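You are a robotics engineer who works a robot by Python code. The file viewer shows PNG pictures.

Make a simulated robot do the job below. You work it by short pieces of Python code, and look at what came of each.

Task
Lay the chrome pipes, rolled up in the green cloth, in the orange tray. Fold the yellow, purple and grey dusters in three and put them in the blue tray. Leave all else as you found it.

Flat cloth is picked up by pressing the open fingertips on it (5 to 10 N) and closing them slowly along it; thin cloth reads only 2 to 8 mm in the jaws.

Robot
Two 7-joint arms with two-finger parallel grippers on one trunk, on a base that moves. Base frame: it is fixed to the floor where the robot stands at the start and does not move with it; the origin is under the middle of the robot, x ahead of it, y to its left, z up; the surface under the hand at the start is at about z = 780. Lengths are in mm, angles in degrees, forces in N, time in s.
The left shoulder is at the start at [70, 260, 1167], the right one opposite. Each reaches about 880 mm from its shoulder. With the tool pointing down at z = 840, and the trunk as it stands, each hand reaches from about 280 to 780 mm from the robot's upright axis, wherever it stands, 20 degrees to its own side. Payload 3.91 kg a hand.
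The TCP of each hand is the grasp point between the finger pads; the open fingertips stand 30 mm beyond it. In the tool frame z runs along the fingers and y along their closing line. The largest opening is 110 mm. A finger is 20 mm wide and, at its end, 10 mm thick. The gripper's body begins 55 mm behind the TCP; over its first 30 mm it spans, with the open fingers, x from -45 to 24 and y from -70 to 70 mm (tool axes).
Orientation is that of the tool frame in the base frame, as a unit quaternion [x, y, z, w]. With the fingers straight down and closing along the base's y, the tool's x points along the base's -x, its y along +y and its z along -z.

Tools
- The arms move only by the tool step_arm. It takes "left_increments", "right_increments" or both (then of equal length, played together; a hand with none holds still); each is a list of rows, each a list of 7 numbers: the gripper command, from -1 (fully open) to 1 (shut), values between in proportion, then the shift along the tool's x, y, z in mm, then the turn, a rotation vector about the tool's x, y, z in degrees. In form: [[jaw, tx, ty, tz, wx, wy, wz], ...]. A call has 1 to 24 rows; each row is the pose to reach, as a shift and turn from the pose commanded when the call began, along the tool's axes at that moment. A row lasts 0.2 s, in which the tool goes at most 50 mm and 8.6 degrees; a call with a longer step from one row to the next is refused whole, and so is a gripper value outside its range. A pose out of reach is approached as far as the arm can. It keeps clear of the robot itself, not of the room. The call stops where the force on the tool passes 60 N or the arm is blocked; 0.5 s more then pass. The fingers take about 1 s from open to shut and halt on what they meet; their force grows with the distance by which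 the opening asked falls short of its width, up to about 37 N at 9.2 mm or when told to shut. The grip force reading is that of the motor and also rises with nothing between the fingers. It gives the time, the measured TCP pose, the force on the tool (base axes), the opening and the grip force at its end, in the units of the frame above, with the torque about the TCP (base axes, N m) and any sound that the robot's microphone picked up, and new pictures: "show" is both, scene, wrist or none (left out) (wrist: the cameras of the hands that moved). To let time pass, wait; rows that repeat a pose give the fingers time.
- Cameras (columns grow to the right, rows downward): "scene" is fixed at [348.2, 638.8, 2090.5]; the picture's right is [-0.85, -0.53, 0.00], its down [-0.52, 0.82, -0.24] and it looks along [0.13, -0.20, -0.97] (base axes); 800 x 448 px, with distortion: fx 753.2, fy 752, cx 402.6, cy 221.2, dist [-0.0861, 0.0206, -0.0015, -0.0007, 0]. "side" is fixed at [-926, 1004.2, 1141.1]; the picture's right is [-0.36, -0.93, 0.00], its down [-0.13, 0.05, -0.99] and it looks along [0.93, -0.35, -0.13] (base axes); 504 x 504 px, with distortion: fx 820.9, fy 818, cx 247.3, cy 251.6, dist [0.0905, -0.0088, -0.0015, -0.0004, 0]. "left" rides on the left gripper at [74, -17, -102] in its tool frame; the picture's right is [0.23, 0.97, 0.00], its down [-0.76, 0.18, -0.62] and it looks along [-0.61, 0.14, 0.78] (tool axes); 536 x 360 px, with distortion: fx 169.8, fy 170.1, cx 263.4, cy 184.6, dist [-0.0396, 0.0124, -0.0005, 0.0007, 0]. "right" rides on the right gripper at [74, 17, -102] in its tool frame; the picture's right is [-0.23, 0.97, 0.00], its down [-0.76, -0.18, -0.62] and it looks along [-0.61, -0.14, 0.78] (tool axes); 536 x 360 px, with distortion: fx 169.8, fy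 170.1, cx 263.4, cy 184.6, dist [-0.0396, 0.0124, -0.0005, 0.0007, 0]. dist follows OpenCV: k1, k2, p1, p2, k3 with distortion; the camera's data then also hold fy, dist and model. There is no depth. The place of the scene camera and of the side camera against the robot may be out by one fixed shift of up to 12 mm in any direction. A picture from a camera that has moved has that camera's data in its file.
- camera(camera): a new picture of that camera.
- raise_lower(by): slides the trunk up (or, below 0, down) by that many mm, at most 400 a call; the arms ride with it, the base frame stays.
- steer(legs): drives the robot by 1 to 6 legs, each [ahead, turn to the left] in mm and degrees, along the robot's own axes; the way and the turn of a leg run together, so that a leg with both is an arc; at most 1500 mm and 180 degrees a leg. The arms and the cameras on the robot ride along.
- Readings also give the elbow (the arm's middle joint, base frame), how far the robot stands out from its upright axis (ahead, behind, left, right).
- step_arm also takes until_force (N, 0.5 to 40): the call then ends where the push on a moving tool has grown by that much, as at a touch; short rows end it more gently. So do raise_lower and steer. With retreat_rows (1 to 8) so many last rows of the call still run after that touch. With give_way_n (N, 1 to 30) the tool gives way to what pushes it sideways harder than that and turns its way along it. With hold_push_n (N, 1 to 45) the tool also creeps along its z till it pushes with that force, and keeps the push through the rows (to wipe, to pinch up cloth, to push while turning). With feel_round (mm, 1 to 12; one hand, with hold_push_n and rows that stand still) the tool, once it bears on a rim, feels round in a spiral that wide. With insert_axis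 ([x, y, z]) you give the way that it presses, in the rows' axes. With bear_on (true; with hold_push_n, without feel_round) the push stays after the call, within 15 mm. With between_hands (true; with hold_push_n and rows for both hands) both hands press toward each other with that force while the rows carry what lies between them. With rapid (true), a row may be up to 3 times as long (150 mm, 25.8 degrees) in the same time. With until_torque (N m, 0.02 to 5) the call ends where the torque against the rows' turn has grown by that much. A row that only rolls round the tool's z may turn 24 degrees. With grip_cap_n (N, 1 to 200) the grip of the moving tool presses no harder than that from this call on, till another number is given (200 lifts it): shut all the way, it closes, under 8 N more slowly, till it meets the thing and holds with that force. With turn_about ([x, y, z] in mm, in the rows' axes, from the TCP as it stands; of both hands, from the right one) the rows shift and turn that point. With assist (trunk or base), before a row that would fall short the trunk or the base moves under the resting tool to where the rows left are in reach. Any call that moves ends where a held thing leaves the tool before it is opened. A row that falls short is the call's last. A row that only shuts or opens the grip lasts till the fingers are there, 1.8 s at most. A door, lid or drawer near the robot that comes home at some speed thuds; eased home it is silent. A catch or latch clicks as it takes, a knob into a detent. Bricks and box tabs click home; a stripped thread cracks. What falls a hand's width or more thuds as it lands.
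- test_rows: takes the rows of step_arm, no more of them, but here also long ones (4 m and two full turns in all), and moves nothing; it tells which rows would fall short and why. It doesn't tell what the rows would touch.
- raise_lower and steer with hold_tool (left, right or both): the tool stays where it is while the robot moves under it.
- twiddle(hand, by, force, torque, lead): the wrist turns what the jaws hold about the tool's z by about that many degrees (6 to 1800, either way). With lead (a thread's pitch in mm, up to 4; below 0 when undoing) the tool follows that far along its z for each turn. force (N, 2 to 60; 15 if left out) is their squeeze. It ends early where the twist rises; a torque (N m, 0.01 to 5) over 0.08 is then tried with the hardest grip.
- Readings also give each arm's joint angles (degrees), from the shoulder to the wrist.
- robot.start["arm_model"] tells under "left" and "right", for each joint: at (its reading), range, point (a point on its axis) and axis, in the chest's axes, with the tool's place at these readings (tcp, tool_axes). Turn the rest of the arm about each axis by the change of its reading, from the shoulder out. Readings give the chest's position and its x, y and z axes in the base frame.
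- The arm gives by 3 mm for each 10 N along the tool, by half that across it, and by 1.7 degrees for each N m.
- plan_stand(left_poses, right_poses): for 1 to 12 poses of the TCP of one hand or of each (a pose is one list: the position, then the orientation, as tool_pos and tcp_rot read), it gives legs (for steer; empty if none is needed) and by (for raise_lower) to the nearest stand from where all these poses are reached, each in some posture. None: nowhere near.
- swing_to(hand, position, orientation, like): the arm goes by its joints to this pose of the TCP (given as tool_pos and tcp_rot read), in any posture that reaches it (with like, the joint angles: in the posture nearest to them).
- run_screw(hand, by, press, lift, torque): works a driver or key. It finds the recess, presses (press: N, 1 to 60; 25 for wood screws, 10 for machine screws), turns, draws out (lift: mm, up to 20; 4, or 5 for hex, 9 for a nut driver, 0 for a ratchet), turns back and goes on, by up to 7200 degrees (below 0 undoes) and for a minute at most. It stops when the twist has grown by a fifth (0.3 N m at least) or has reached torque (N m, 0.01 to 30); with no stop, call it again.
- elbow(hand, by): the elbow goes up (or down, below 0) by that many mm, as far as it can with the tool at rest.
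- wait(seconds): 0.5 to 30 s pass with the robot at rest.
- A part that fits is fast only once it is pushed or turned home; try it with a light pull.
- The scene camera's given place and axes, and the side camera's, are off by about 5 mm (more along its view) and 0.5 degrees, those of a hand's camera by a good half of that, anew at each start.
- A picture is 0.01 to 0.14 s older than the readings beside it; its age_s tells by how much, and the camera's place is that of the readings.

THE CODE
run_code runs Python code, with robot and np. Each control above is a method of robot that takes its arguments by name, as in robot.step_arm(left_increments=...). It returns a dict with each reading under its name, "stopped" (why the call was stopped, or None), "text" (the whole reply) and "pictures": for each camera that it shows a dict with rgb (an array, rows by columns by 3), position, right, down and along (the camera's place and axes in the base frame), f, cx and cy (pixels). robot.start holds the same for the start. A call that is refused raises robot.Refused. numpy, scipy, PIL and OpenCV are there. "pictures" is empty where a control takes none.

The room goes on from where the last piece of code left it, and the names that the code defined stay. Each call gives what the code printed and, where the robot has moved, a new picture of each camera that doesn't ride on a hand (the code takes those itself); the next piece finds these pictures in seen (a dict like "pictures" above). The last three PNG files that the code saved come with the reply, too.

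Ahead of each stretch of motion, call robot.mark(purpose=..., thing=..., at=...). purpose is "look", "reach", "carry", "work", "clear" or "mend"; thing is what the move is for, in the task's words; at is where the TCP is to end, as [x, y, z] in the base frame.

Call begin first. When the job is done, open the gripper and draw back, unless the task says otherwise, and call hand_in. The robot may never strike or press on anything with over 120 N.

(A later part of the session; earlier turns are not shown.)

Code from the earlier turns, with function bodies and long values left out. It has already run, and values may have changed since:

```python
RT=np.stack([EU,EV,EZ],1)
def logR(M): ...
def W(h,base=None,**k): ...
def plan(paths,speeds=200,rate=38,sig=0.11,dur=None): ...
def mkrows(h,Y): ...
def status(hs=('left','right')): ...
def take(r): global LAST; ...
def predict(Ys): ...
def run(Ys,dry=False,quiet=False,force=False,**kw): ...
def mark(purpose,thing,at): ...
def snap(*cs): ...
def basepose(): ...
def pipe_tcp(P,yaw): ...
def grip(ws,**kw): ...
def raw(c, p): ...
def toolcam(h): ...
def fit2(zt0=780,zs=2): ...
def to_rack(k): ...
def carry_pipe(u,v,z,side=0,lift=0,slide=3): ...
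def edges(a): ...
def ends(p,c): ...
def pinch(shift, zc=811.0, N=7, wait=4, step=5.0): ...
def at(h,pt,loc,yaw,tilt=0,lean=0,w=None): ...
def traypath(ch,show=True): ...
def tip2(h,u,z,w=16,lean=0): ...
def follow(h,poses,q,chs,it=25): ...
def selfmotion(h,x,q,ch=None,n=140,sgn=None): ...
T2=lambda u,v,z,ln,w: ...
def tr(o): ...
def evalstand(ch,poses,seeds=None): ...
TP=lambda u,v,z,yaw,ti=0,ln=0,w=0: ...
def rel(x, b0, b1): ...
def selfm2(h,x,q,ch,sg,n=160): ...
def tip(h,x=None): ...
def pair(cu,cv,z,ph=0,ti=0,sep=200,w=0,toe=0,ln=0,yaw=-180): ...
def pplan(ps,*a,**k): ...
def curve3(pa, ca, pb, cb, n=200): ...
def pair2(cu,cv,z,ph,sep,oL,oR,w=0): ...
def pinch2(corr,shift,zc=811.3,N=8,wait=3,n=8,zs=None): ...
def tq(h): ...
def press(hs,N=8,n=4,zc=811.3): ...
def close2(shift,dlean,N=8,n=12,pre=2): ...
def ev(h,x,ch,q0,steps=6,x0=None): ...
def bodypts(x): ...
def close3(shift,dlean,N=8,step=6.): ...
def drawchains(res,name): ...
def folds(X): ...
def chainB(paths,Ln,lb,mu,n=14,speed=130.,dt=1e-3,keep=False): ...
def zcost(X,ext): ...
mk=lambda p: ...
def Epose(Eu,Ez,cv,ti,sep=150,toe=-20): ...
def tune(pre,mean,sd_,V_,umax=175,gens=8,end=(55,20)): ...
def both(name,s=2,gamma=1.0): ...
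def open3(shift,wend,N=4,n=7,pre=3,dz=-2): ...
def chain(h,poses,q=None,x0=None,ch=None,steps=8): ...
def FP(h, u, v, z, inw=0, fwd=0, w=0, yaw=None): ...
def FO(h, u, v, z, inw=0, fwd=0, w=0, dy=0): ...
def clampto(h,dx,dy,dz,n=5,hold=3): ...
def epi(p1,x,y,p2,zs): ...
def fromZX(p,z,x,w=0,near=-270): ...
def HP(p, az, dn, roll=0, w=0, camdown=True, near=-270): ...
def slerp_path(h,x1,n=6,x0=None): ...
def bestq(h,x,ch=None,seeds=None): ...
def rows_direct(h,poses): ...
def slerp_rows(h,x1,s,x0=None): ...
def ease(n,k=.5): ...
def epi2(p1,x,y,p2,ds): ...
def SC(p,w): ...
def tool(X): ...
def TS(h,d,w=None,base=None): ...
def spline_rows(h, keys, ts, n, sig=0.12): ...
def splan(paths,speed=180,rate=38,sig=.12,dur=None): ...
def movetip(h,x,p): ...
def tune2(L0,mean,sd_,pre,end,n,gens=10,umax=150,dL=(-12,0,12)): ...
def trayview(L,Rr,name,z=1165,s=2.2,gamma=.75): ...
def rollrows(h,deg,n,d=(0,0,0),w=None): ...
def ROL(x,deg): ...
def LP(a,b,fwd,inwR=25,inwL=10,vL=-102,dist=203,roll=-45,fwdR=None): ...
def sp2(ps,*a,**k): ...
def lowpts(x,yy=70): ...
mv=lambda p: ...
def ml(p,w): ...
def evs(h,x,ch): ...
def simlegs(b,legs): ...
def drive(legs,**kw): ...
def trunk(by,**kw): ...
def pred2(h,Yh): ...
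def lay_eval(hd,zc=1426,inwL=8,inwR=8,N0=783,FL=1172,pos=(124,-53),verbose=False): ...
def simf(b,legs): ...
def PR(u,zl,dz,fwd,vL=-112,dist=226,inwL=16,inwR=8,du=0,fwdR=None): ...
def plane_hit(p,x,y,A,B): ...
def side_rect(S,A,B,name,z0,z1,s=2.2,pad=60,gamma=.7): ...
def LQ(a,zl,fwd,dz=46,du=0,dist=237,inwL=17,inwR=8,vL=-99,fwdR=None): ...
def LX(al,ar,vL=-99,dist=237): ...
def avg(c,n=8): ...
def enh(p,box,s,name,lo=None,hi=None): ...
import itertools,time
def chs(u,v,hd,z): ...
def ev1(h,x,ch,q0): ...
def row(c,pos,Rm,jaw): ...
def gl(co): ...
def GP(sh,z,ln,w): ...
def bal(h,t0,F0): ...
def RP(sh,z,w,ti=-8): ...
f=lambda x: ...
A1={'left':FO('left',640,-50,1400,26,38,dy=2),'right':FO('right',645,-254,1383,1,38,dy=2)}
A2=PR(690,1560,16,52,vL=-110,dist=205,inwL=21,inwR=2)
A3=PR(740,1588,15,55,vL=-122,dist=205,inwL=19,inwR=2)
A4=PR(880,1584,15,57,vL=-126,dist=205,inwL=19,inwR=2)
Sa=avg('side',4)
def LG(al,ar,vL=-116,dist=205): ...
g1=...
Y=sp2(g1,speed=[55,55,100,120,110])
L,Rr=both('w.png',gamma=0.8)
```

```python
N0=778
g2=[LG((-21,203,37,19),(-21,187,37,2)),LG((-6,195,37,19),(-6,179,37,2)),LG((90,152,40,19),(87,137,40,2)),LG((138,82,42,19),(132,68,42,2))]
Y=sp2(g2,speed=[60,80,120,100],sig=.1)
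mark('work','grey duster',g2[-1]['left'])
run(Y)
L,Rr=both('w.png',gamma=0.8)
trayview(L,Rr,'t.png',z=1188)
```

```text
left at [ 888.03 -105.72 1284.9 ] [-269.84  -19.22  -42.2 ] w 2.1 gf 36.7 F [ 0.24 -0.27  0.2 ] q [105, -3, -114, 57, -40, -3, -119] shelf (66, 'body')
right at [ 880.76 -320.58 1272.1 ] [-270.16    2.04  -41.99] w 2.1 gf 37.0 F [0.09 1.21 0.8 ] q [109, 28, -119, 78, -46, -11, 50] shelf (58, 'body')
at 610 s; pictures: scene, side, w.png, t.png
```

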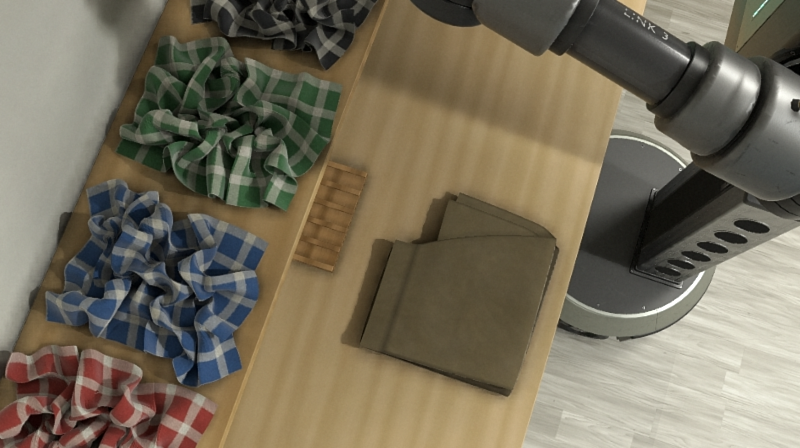

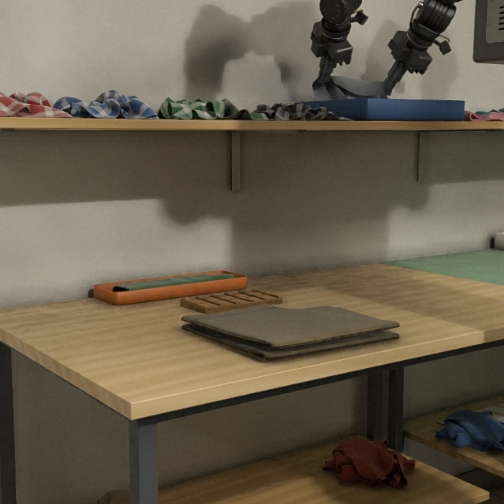

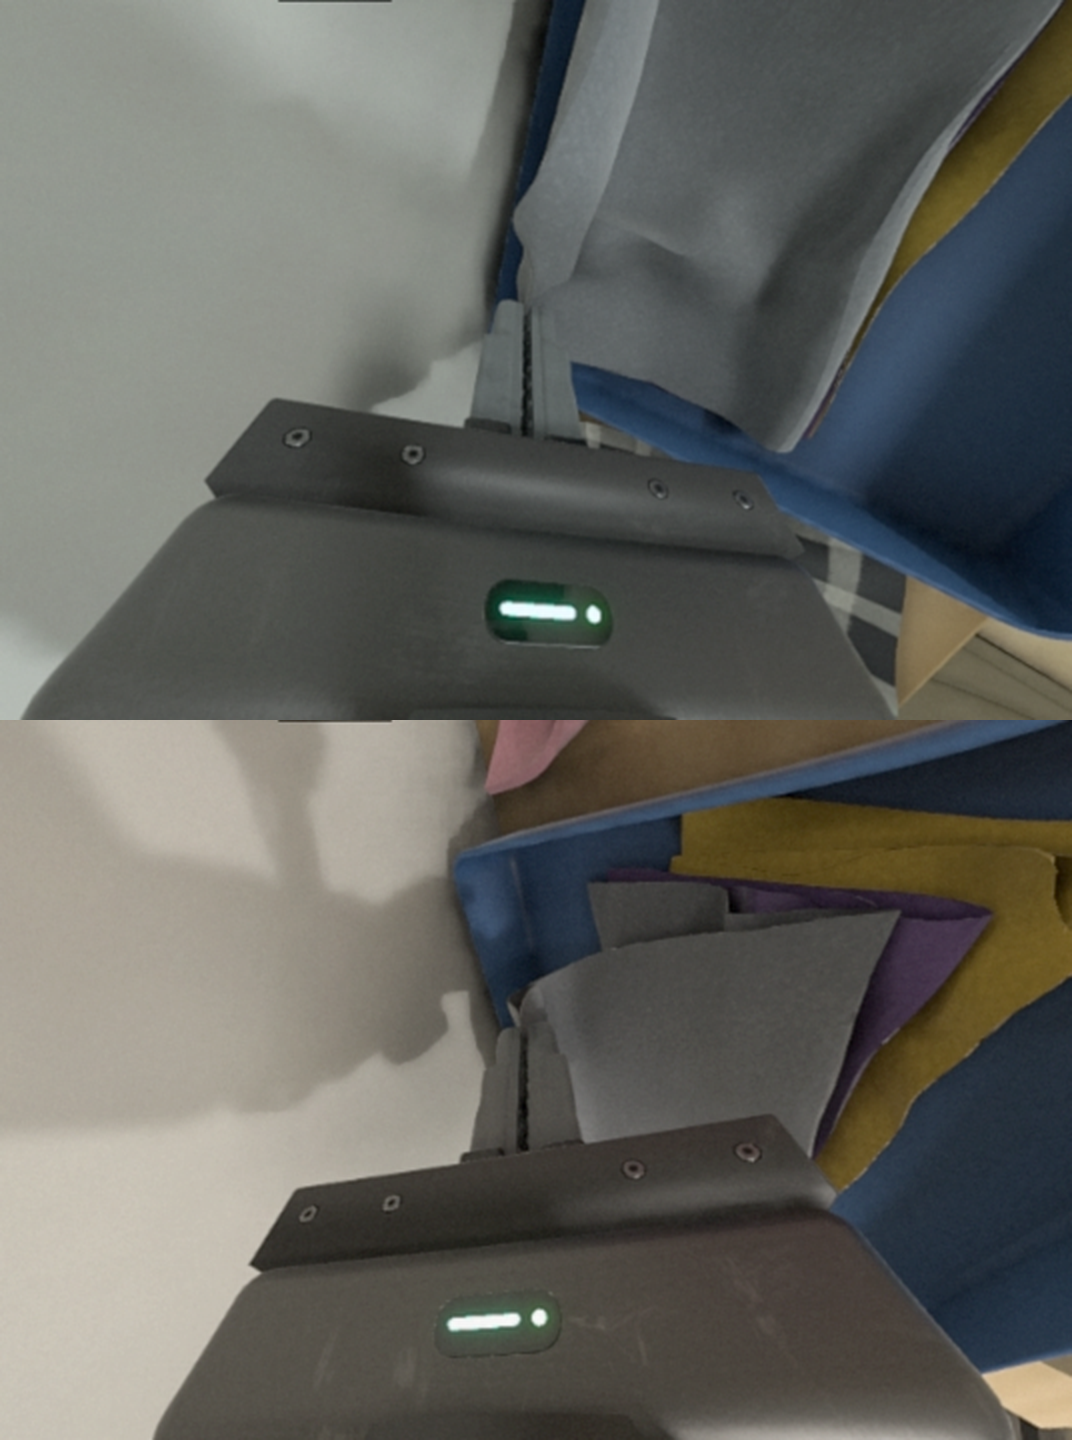

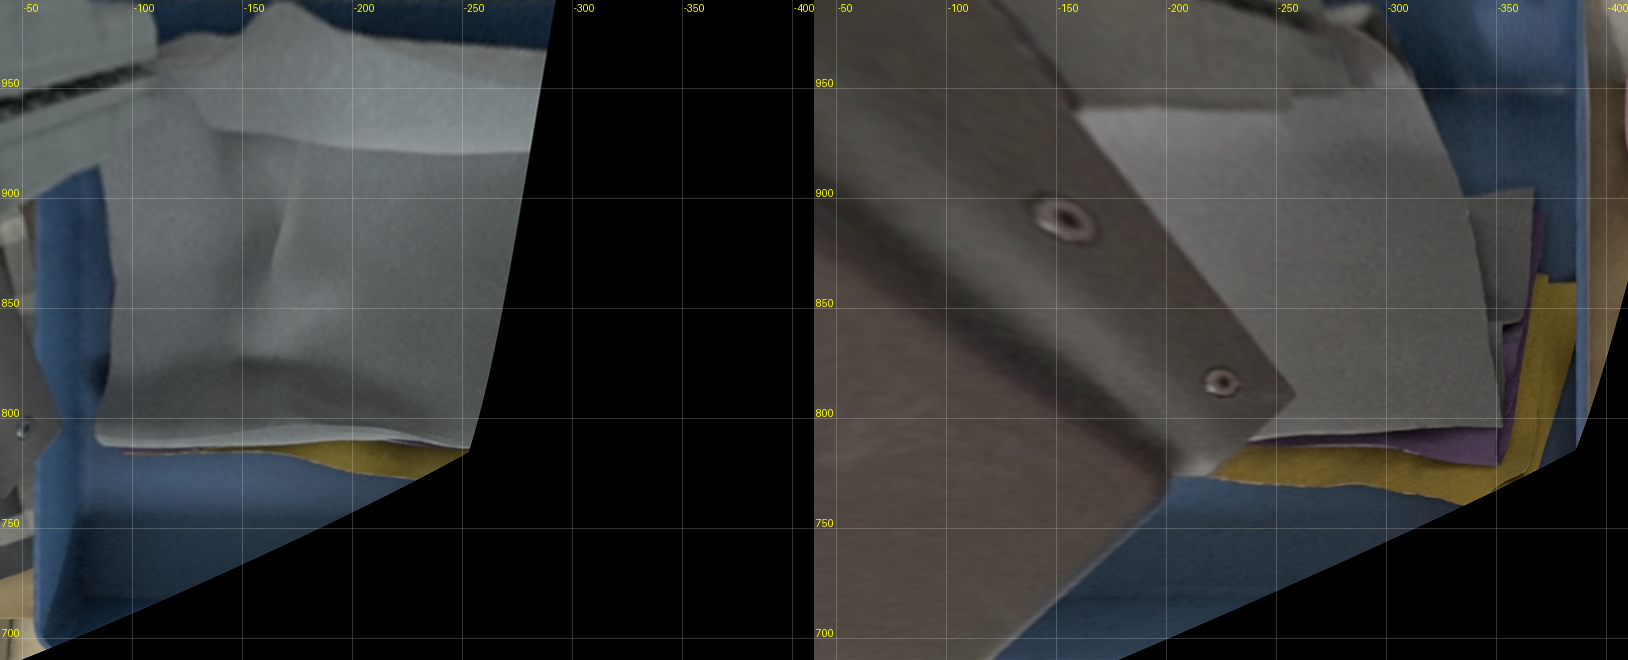

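```python
N0=787
g3=[LG((84,80,28,19),(86,70,26,2)),LG((40,54,13,20),(46,50,11,1)),LG((9,34,0,21),(15,32,0,0))]
for h in ('left','right'): chain(h,[p[h] for p in g3])
Y=sp2(g3,speed=[100,90,60])
print([round(np.linalg.norm(tip('left',a)-tip('right',b))) for a,b in zip(Y['left'],Y['right'])],[lowpts(p['left']) for p in g3])
mark('work','grey duster',g3[-1]['left'])
run(Y)
L,Rr=both('w.png',gamma=0.8)
trayview(L,Rr,'t.png',z=1192)
```

```text
left [ 864. -116. 1262.] [-270.  -19.  -28.] m 19 19 q [106, -4, -109, 53, -52, 10, -118] elb [ 562.  146. 1518.] shelf (87, 'body')
   left [ 824. -116. 1236.] [-270.  -20.  -13.] m 16 16 q [106, -7, -116, 49, -52, 29, -113] elb [ 559.  129. 1518.] shelf (80, 'body')
   left [ 796. -116. 1216.] [-270.  -21.    0.] m 12 12 q [105, -11, -126, 42, -48, 49, -108] elb [ 557.  106. 1505.] shelf (72, 'body')
   right [ 867. -321. 1252.] [-270.    2.  -26.] m 25 25 q [111, 23, -118, 69, -59, 8, 48] elb [ 530. -444. 1542.] shelf (88, 'body')
   right [ 830. -321. 1232.] [-270.    1.  -11.] m 19 19 q [112, 16, -126, 59, -65, 26, 45] elb [ 542. -401. 1546.] shelf (89, 'body')
   right [ 802. -321. 1214.] [-270.    0.    0.] m 13 13 q [110, 10, -134, 50, -70, 41, 39] elb [ 553. -361. 1533.] shelf (81, 'body')
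[205, 205, 205, 205, 205, 205, 205, 205, 205] [array([ 772.,  -46., 1287.]), array([ 741.,  -45., 1283.]), array([ 866.,  -44., 1279.])]
left at [ 796.88 -103.96 1243.9 ] [-269.87  -20.93    0.03] w 2.1 gf 37.0 F [ 0.53 -0.34  0.  ] q [103, -12, -121, 34, -59, 47, -118] shelf (72, 'body')
right at [ 802.61 -320.38 1244.6 ] [-270.1    -0.02   -0.16] w 2.1 gf 37.3 F [0.05 0.19 0.7 ] q [108, 10, -129, 46, -76, 37, 35] shelf (82, 'body')
at 613 s; pictures: scene, side, w.png, t.png
```

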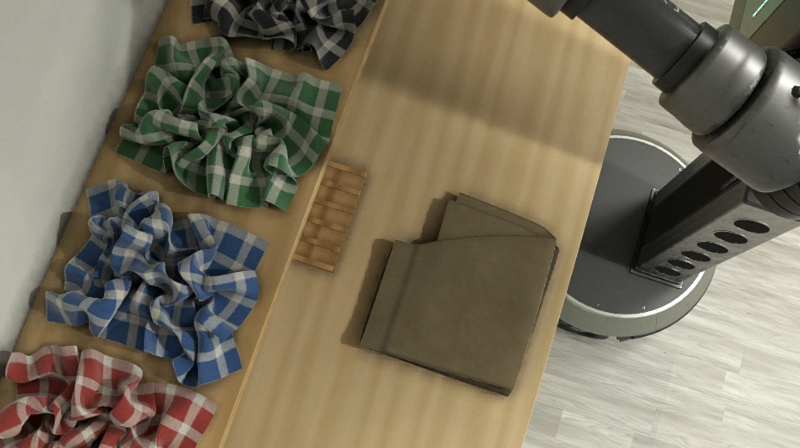

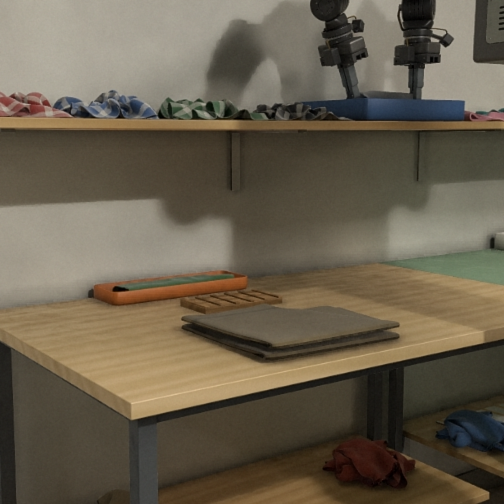

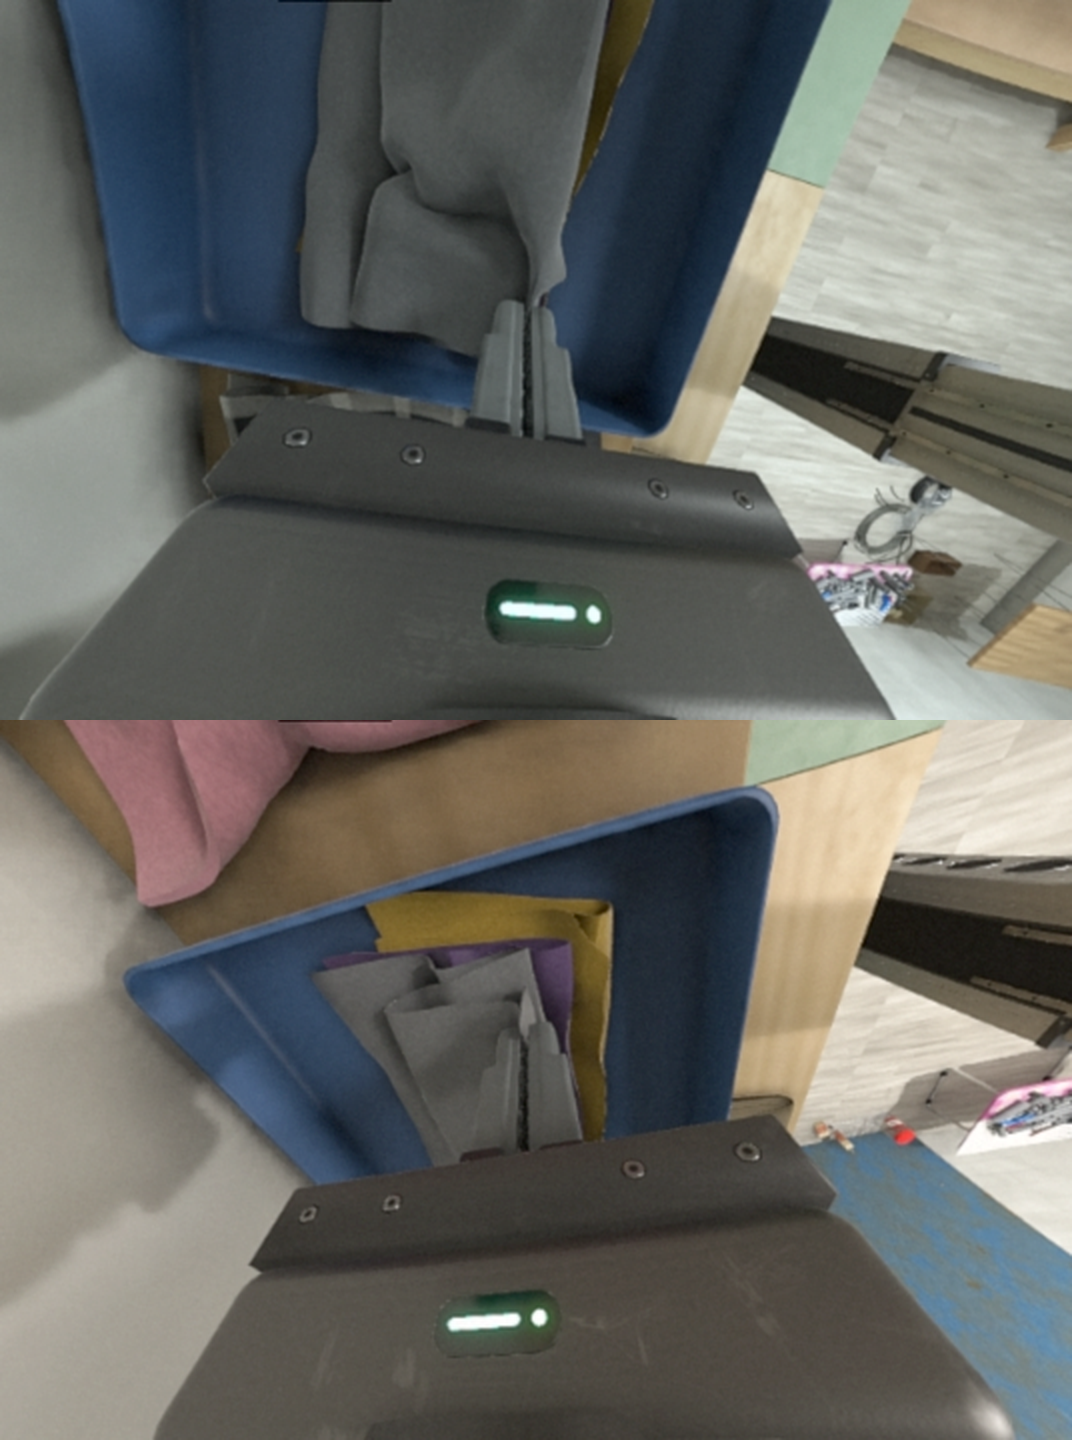

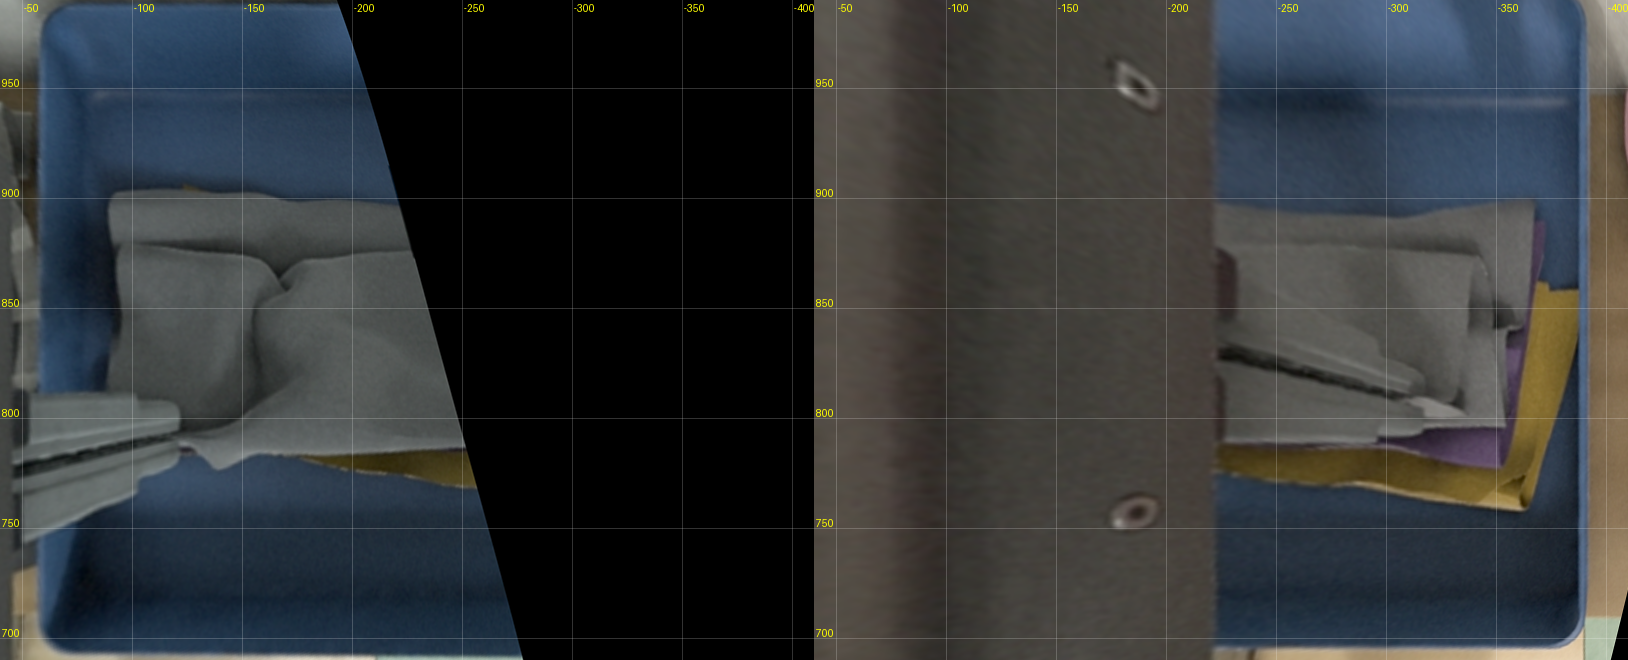

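```python
fl0=tq('left');fr0=tq('right')
def EP(h,u,z,w=0,fwd=-1.):
    return FO('left',u,-116,z,21,fwd,w) if h=='left' else FO('right',u,-320.5,z,0,fwd,w)
Y=splan({'left':[EP('left',795,1200),EP('left',797,1191)],'right':[EP('right',801,1198),EP('right',804,1188)]},speed=[60,35],sig=.08)
mark('work','grey duster',EP('left',797,1186))
run(Y)
print(tq('left'),fl0,tq('right'),fr0)
L,Rr=both('w.png',gamma=0.8)
trayview(L,Rr,'t.png',z=1188)
```

```text
left at [ 798.34 -104.32 1218.4 ] [-269.93  -21.26    0.81] w 2.1 gf 36.8 F [ 0.34 -0.29  0.1 ] q [100, -13, -123, 32, -56, 48, -118] shelf (46, 'body')
right at [ 804.99 -319.94 1218.4 ] [-270.01    0.19    0.88] w 2.1 gf 36.7 F [0.1  0.39 0.8 ] q [105, 9, -130, 44, -74, 38, 34] shelf (55, 'body')
(array([-0.03,  0.02, -0.01]), array([ 0.3, -0.3,  0.1])) (array([ 0.02,  0.04, -0.01]), array([ 0.5, -0.3,  0. ])) (array([-0.01, -0.02,  0.01]), array([0.1, 0.4, 0.8])) (array([-0.02, -0.03,  0.01]), array([0. , 0.2, 0.7]))
at 614 s; pictures: scene, side, w.png, t.png
```

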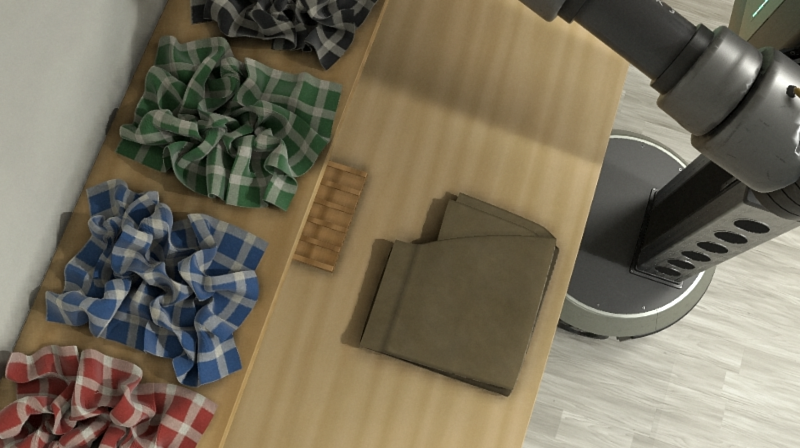

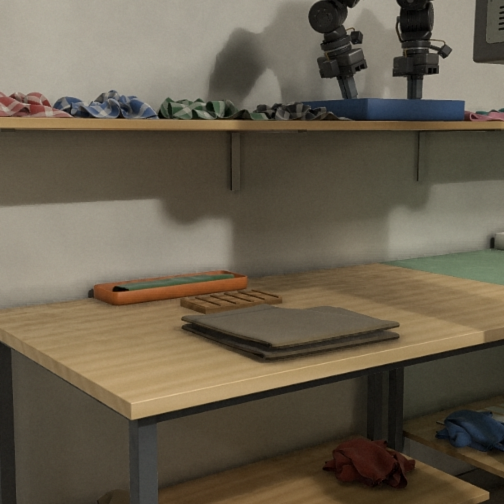

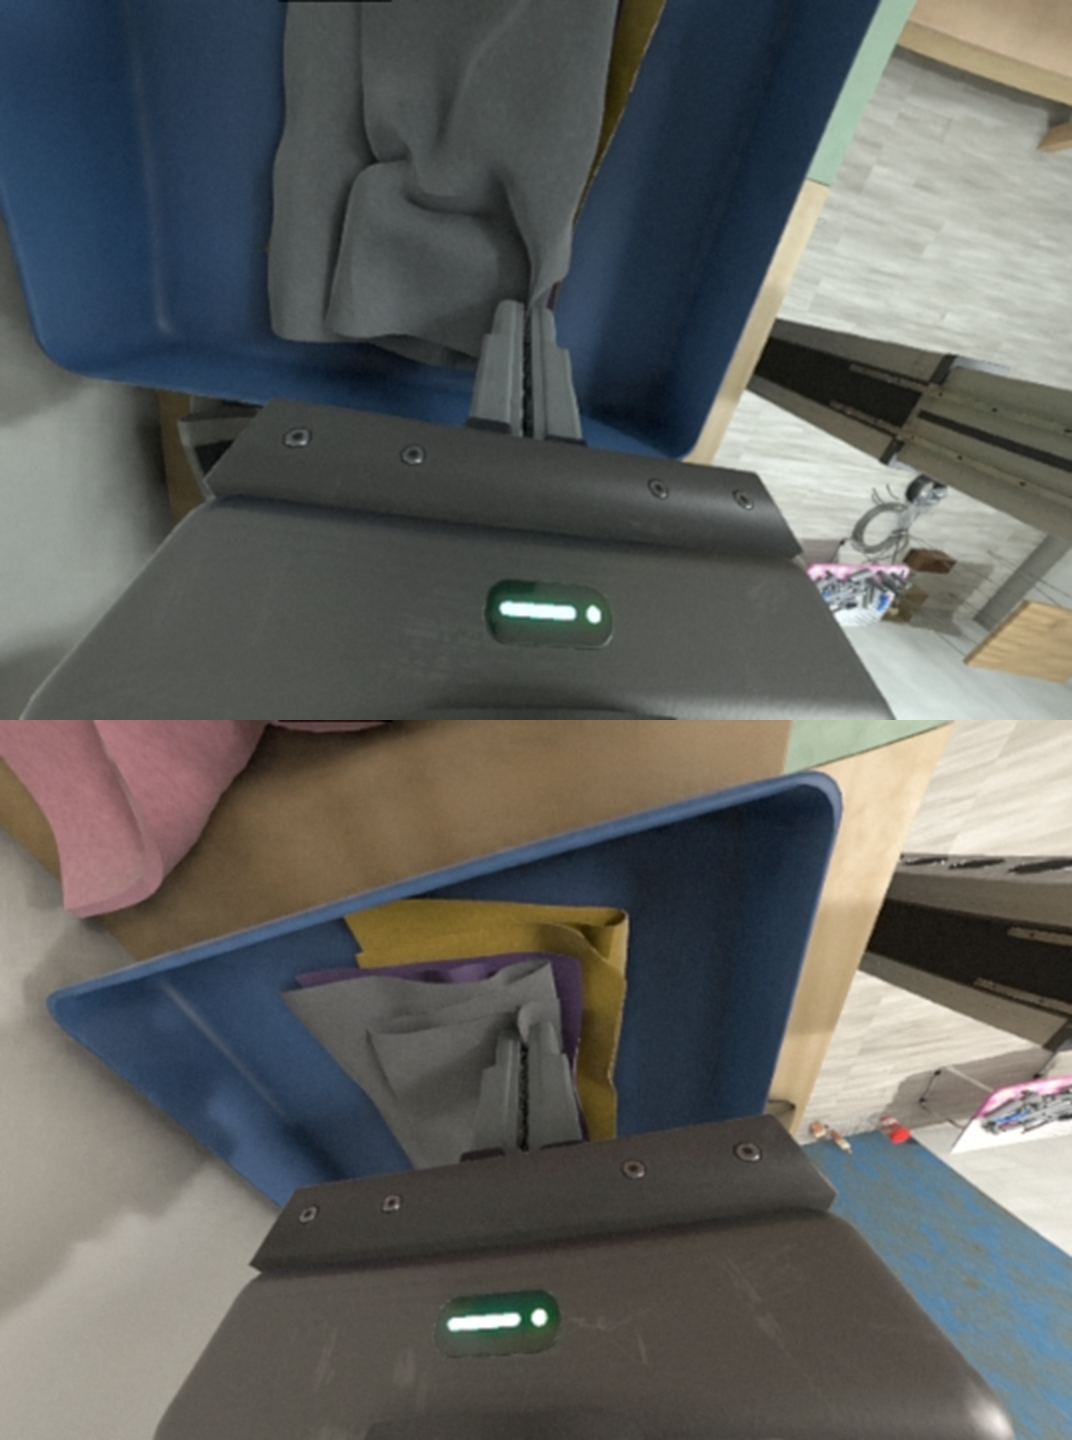

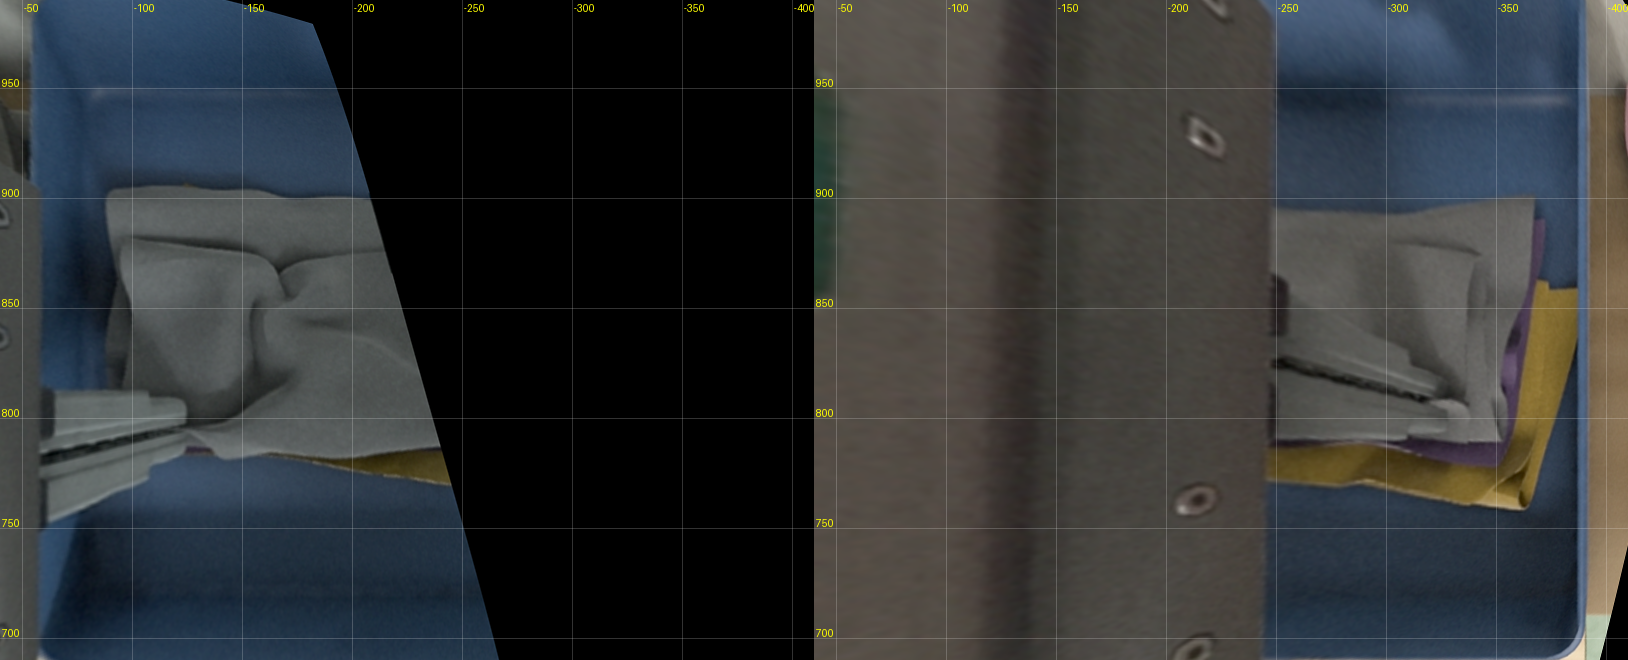

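```python
fl0=tq('left');fr0=tq('right')
Y={'left':np.array([EP('left',797,1191-d) for d in (2,4,5.5,7,8.5,10,11.5)]),'right':np.array([EP('right',804,1188-d) for d in (2,4,5.5,7,8.5,10,11.5)])}
run(Y,until_force=1.0)
print(tip('left'),tip('right'));print(tq('left'),fl0,tq('right'),fr0)
```

```text
STOPPED stopped in row 6 (right hand): the force on the tool changed by as much as was asked; the commanded pose now lies on the row's line, as far along as the tool got
left at [ 798.24 -103.88 1211.5 ] [-269.86  -21.24    0.82] w 2.1 gf 36.9 F [ 0.37 -0.61  0.1 ] q [99, -13, -123, 32, -56, 48, -118] shelf (39, 'body')
right at [ 804.72 -319.77 1210.6 ] [-270.1     0.28    0.95] w 2.1 gf 36.4 F [0.22 0.46 1.1 ] q [104, 9, -130, 44, -74, 37, 34] shelf (47, 'body')
[ 797.87 -114.75 1183.54] [ 804.23 -319.63 1180.6 ]
(array([-0.02,  0.01,  0.  ]), array([ 0.4, -0.6,  0.1])) (array([-0.03,  0.02, -0.01]), array([ 0.3, -0.3,  0.1])) (array([0.03, 0.  , 0.01]), array([0.2, 0.5, 1.1])) (array([-0.01, -0.02,  0.01]), array([0.1, 0.4, 0.8]))
at 616 s; pictures: scene, side
```

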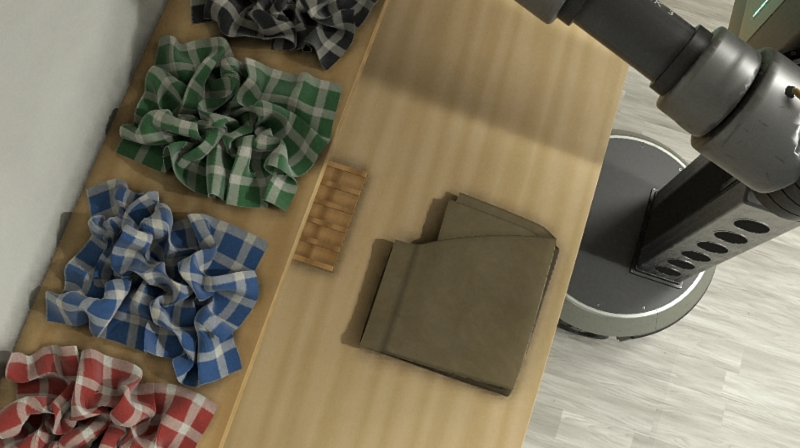

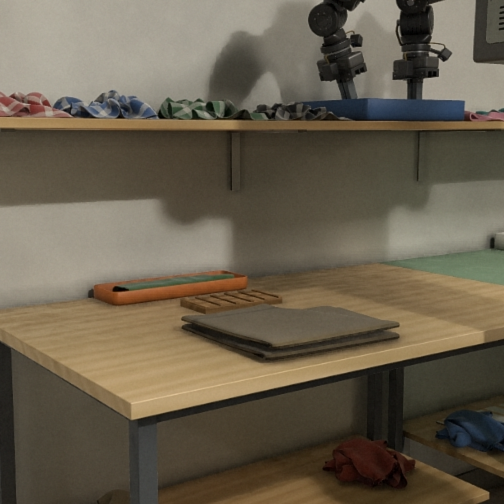

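```python
Y={'left':np.array([EP('left',797.5,1183.5-d) for d in (1.5,3,4.5,6,7.5,9)])}
run(Y,until_force=1.0)
print(tip('left'),tq('left'))
L,Rr=both('w.png',gamma=0.8)
```

```text
STOPPED stopped in row 5 (left hand): the force on the tool changed by as much as was asked; the commanded pose now lies on the row's line, as far along as the tool got
left at [ 798.24 -105.12 1207.2 ] [-270.48  -20.8     1.07] w 2.1 gf 36.6 F [ 0.15 -0.65  0.5 ] q [99, -14, -125, 31, -55, 49, -118] shelf (34, 'body')
[ 797.63 -115.76 1179.16] (array([0.  , 0.01, 0.  ]), array([ 0.1, -0.7,  0.5]))
at 617 s; pictures: scene, side, w.png
```

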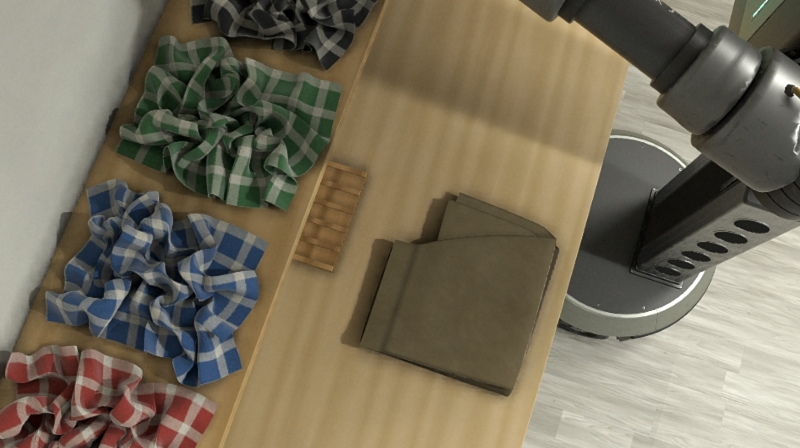

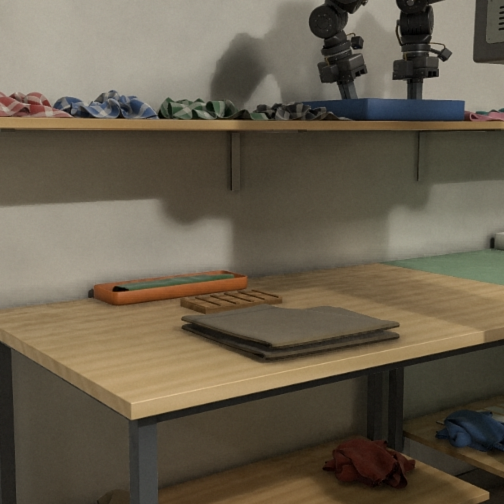

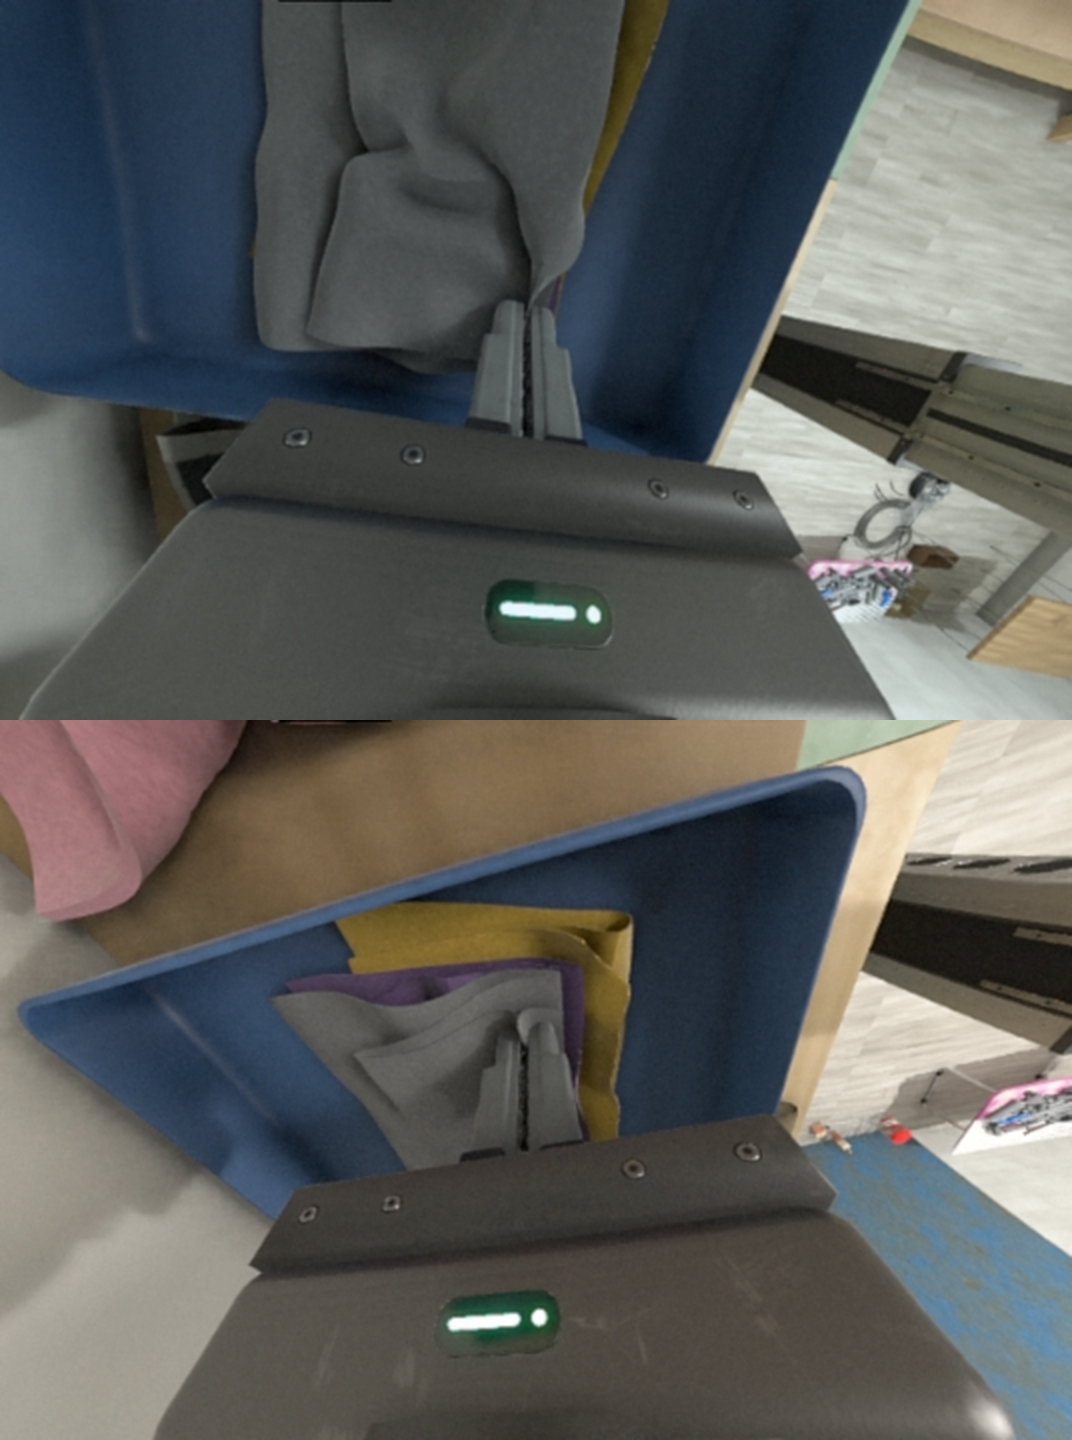

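```python
zl,zr=1178.0,1179.4
Y={'left':np.array([EP('left',797.5+s,zl,w) for w,s in ((12,2.5),(18,6.5),(24,10),(24,11))]),'right':np.array([EP('right',804+s,zr,w) for w,s in ((13,3),(21,8),(29,12.5),(29,13.5))])}
mark('work','grey duster',EP('left',816,zl,38))
run(Y)
L,Rr=both('w.png',gamma=0.8)
trayview(L,Rr,'t.png',z=1186)
```

```text
left at [ 807.92 -105.97 1206.6 ] [-269.87  -20.74    0.92] w 23.9 gf 0.1 F [ 0.27 -0.17  0.1 ] q [98, -17, -132, 26, -51, 55, -115] shelf (35, 'body')
right at [ 818.11 -320.2  1209.2 ] [-270.02   -0.22    0.84] w 29.1 gf 0.1 F [0.  0.  0.8] q [102, 4, -138, 35, -72, 45, 31] shelf (45, 'body')
at 618 s; pictures: scene, side, w.png, t.png
```

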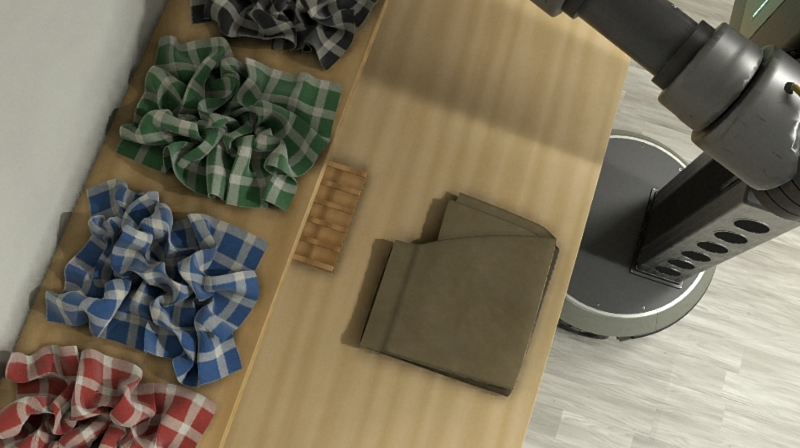

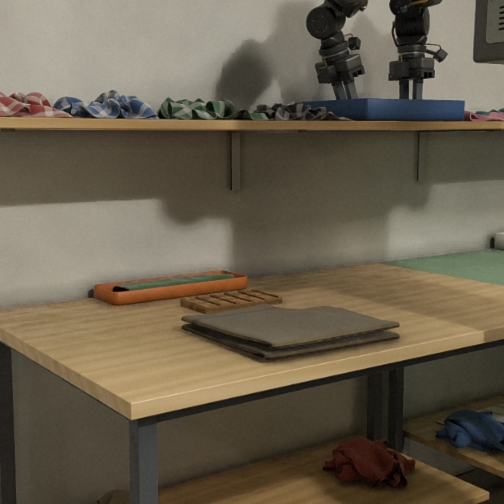

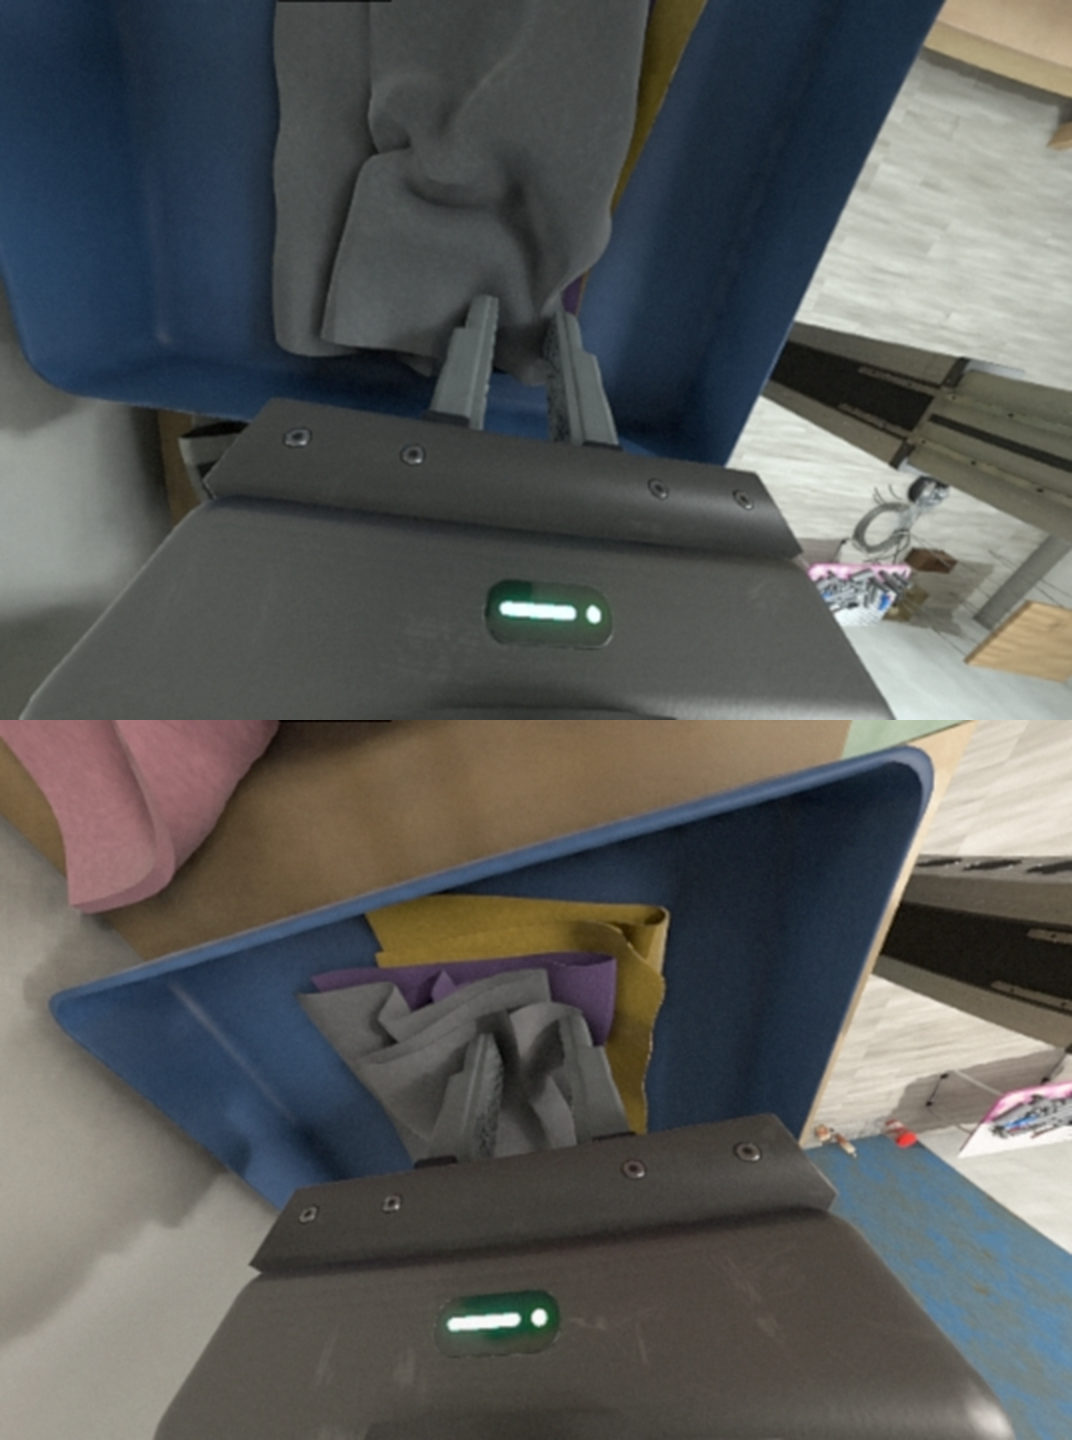

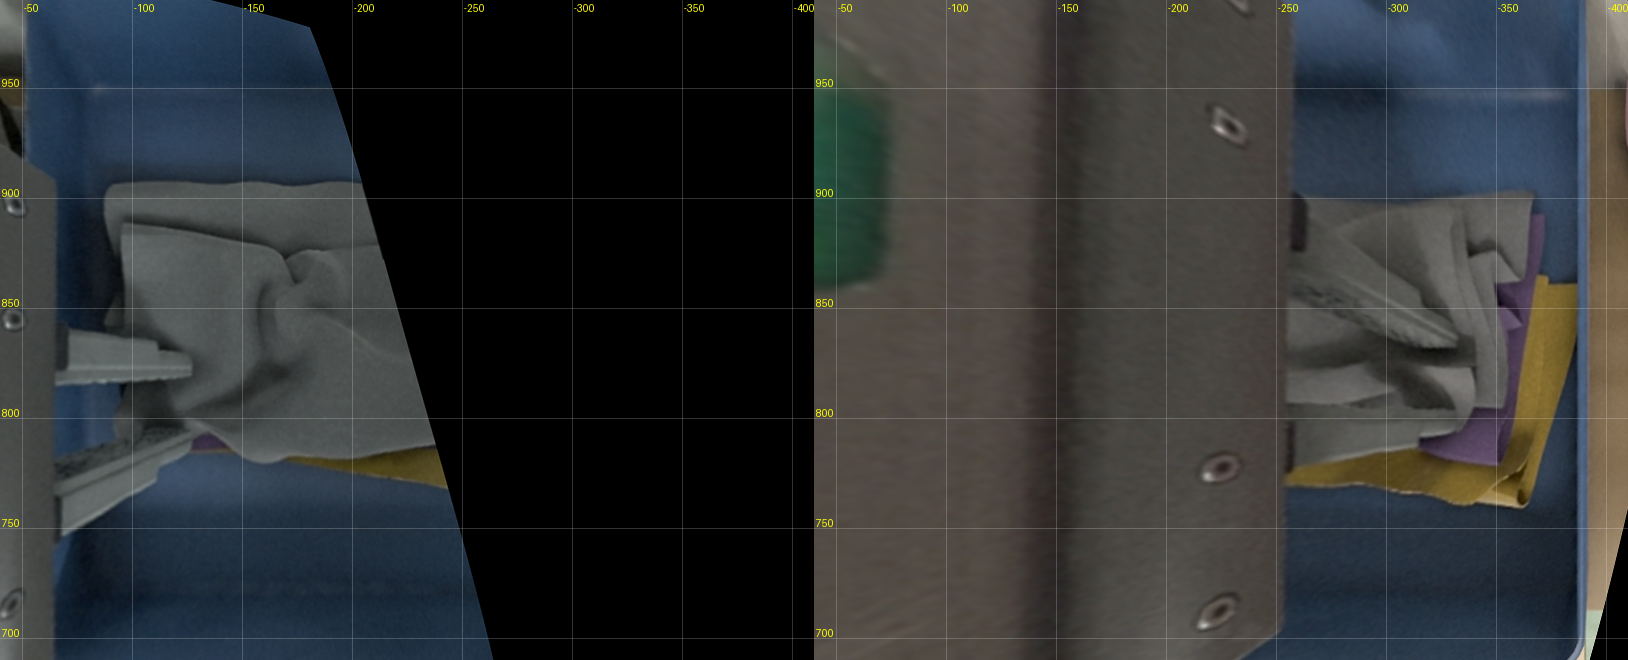

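```python
Ra=avg('right',6);enh(Ra,(140,100,340,225),7,'c.png',lo=15,hi=110)
La=avg('left',6);enh(La,(125,20,335,210),6,'c2.png',lo=15,hi=110)
```

```text
at 618 s; pictures: c.png, c2.png
```

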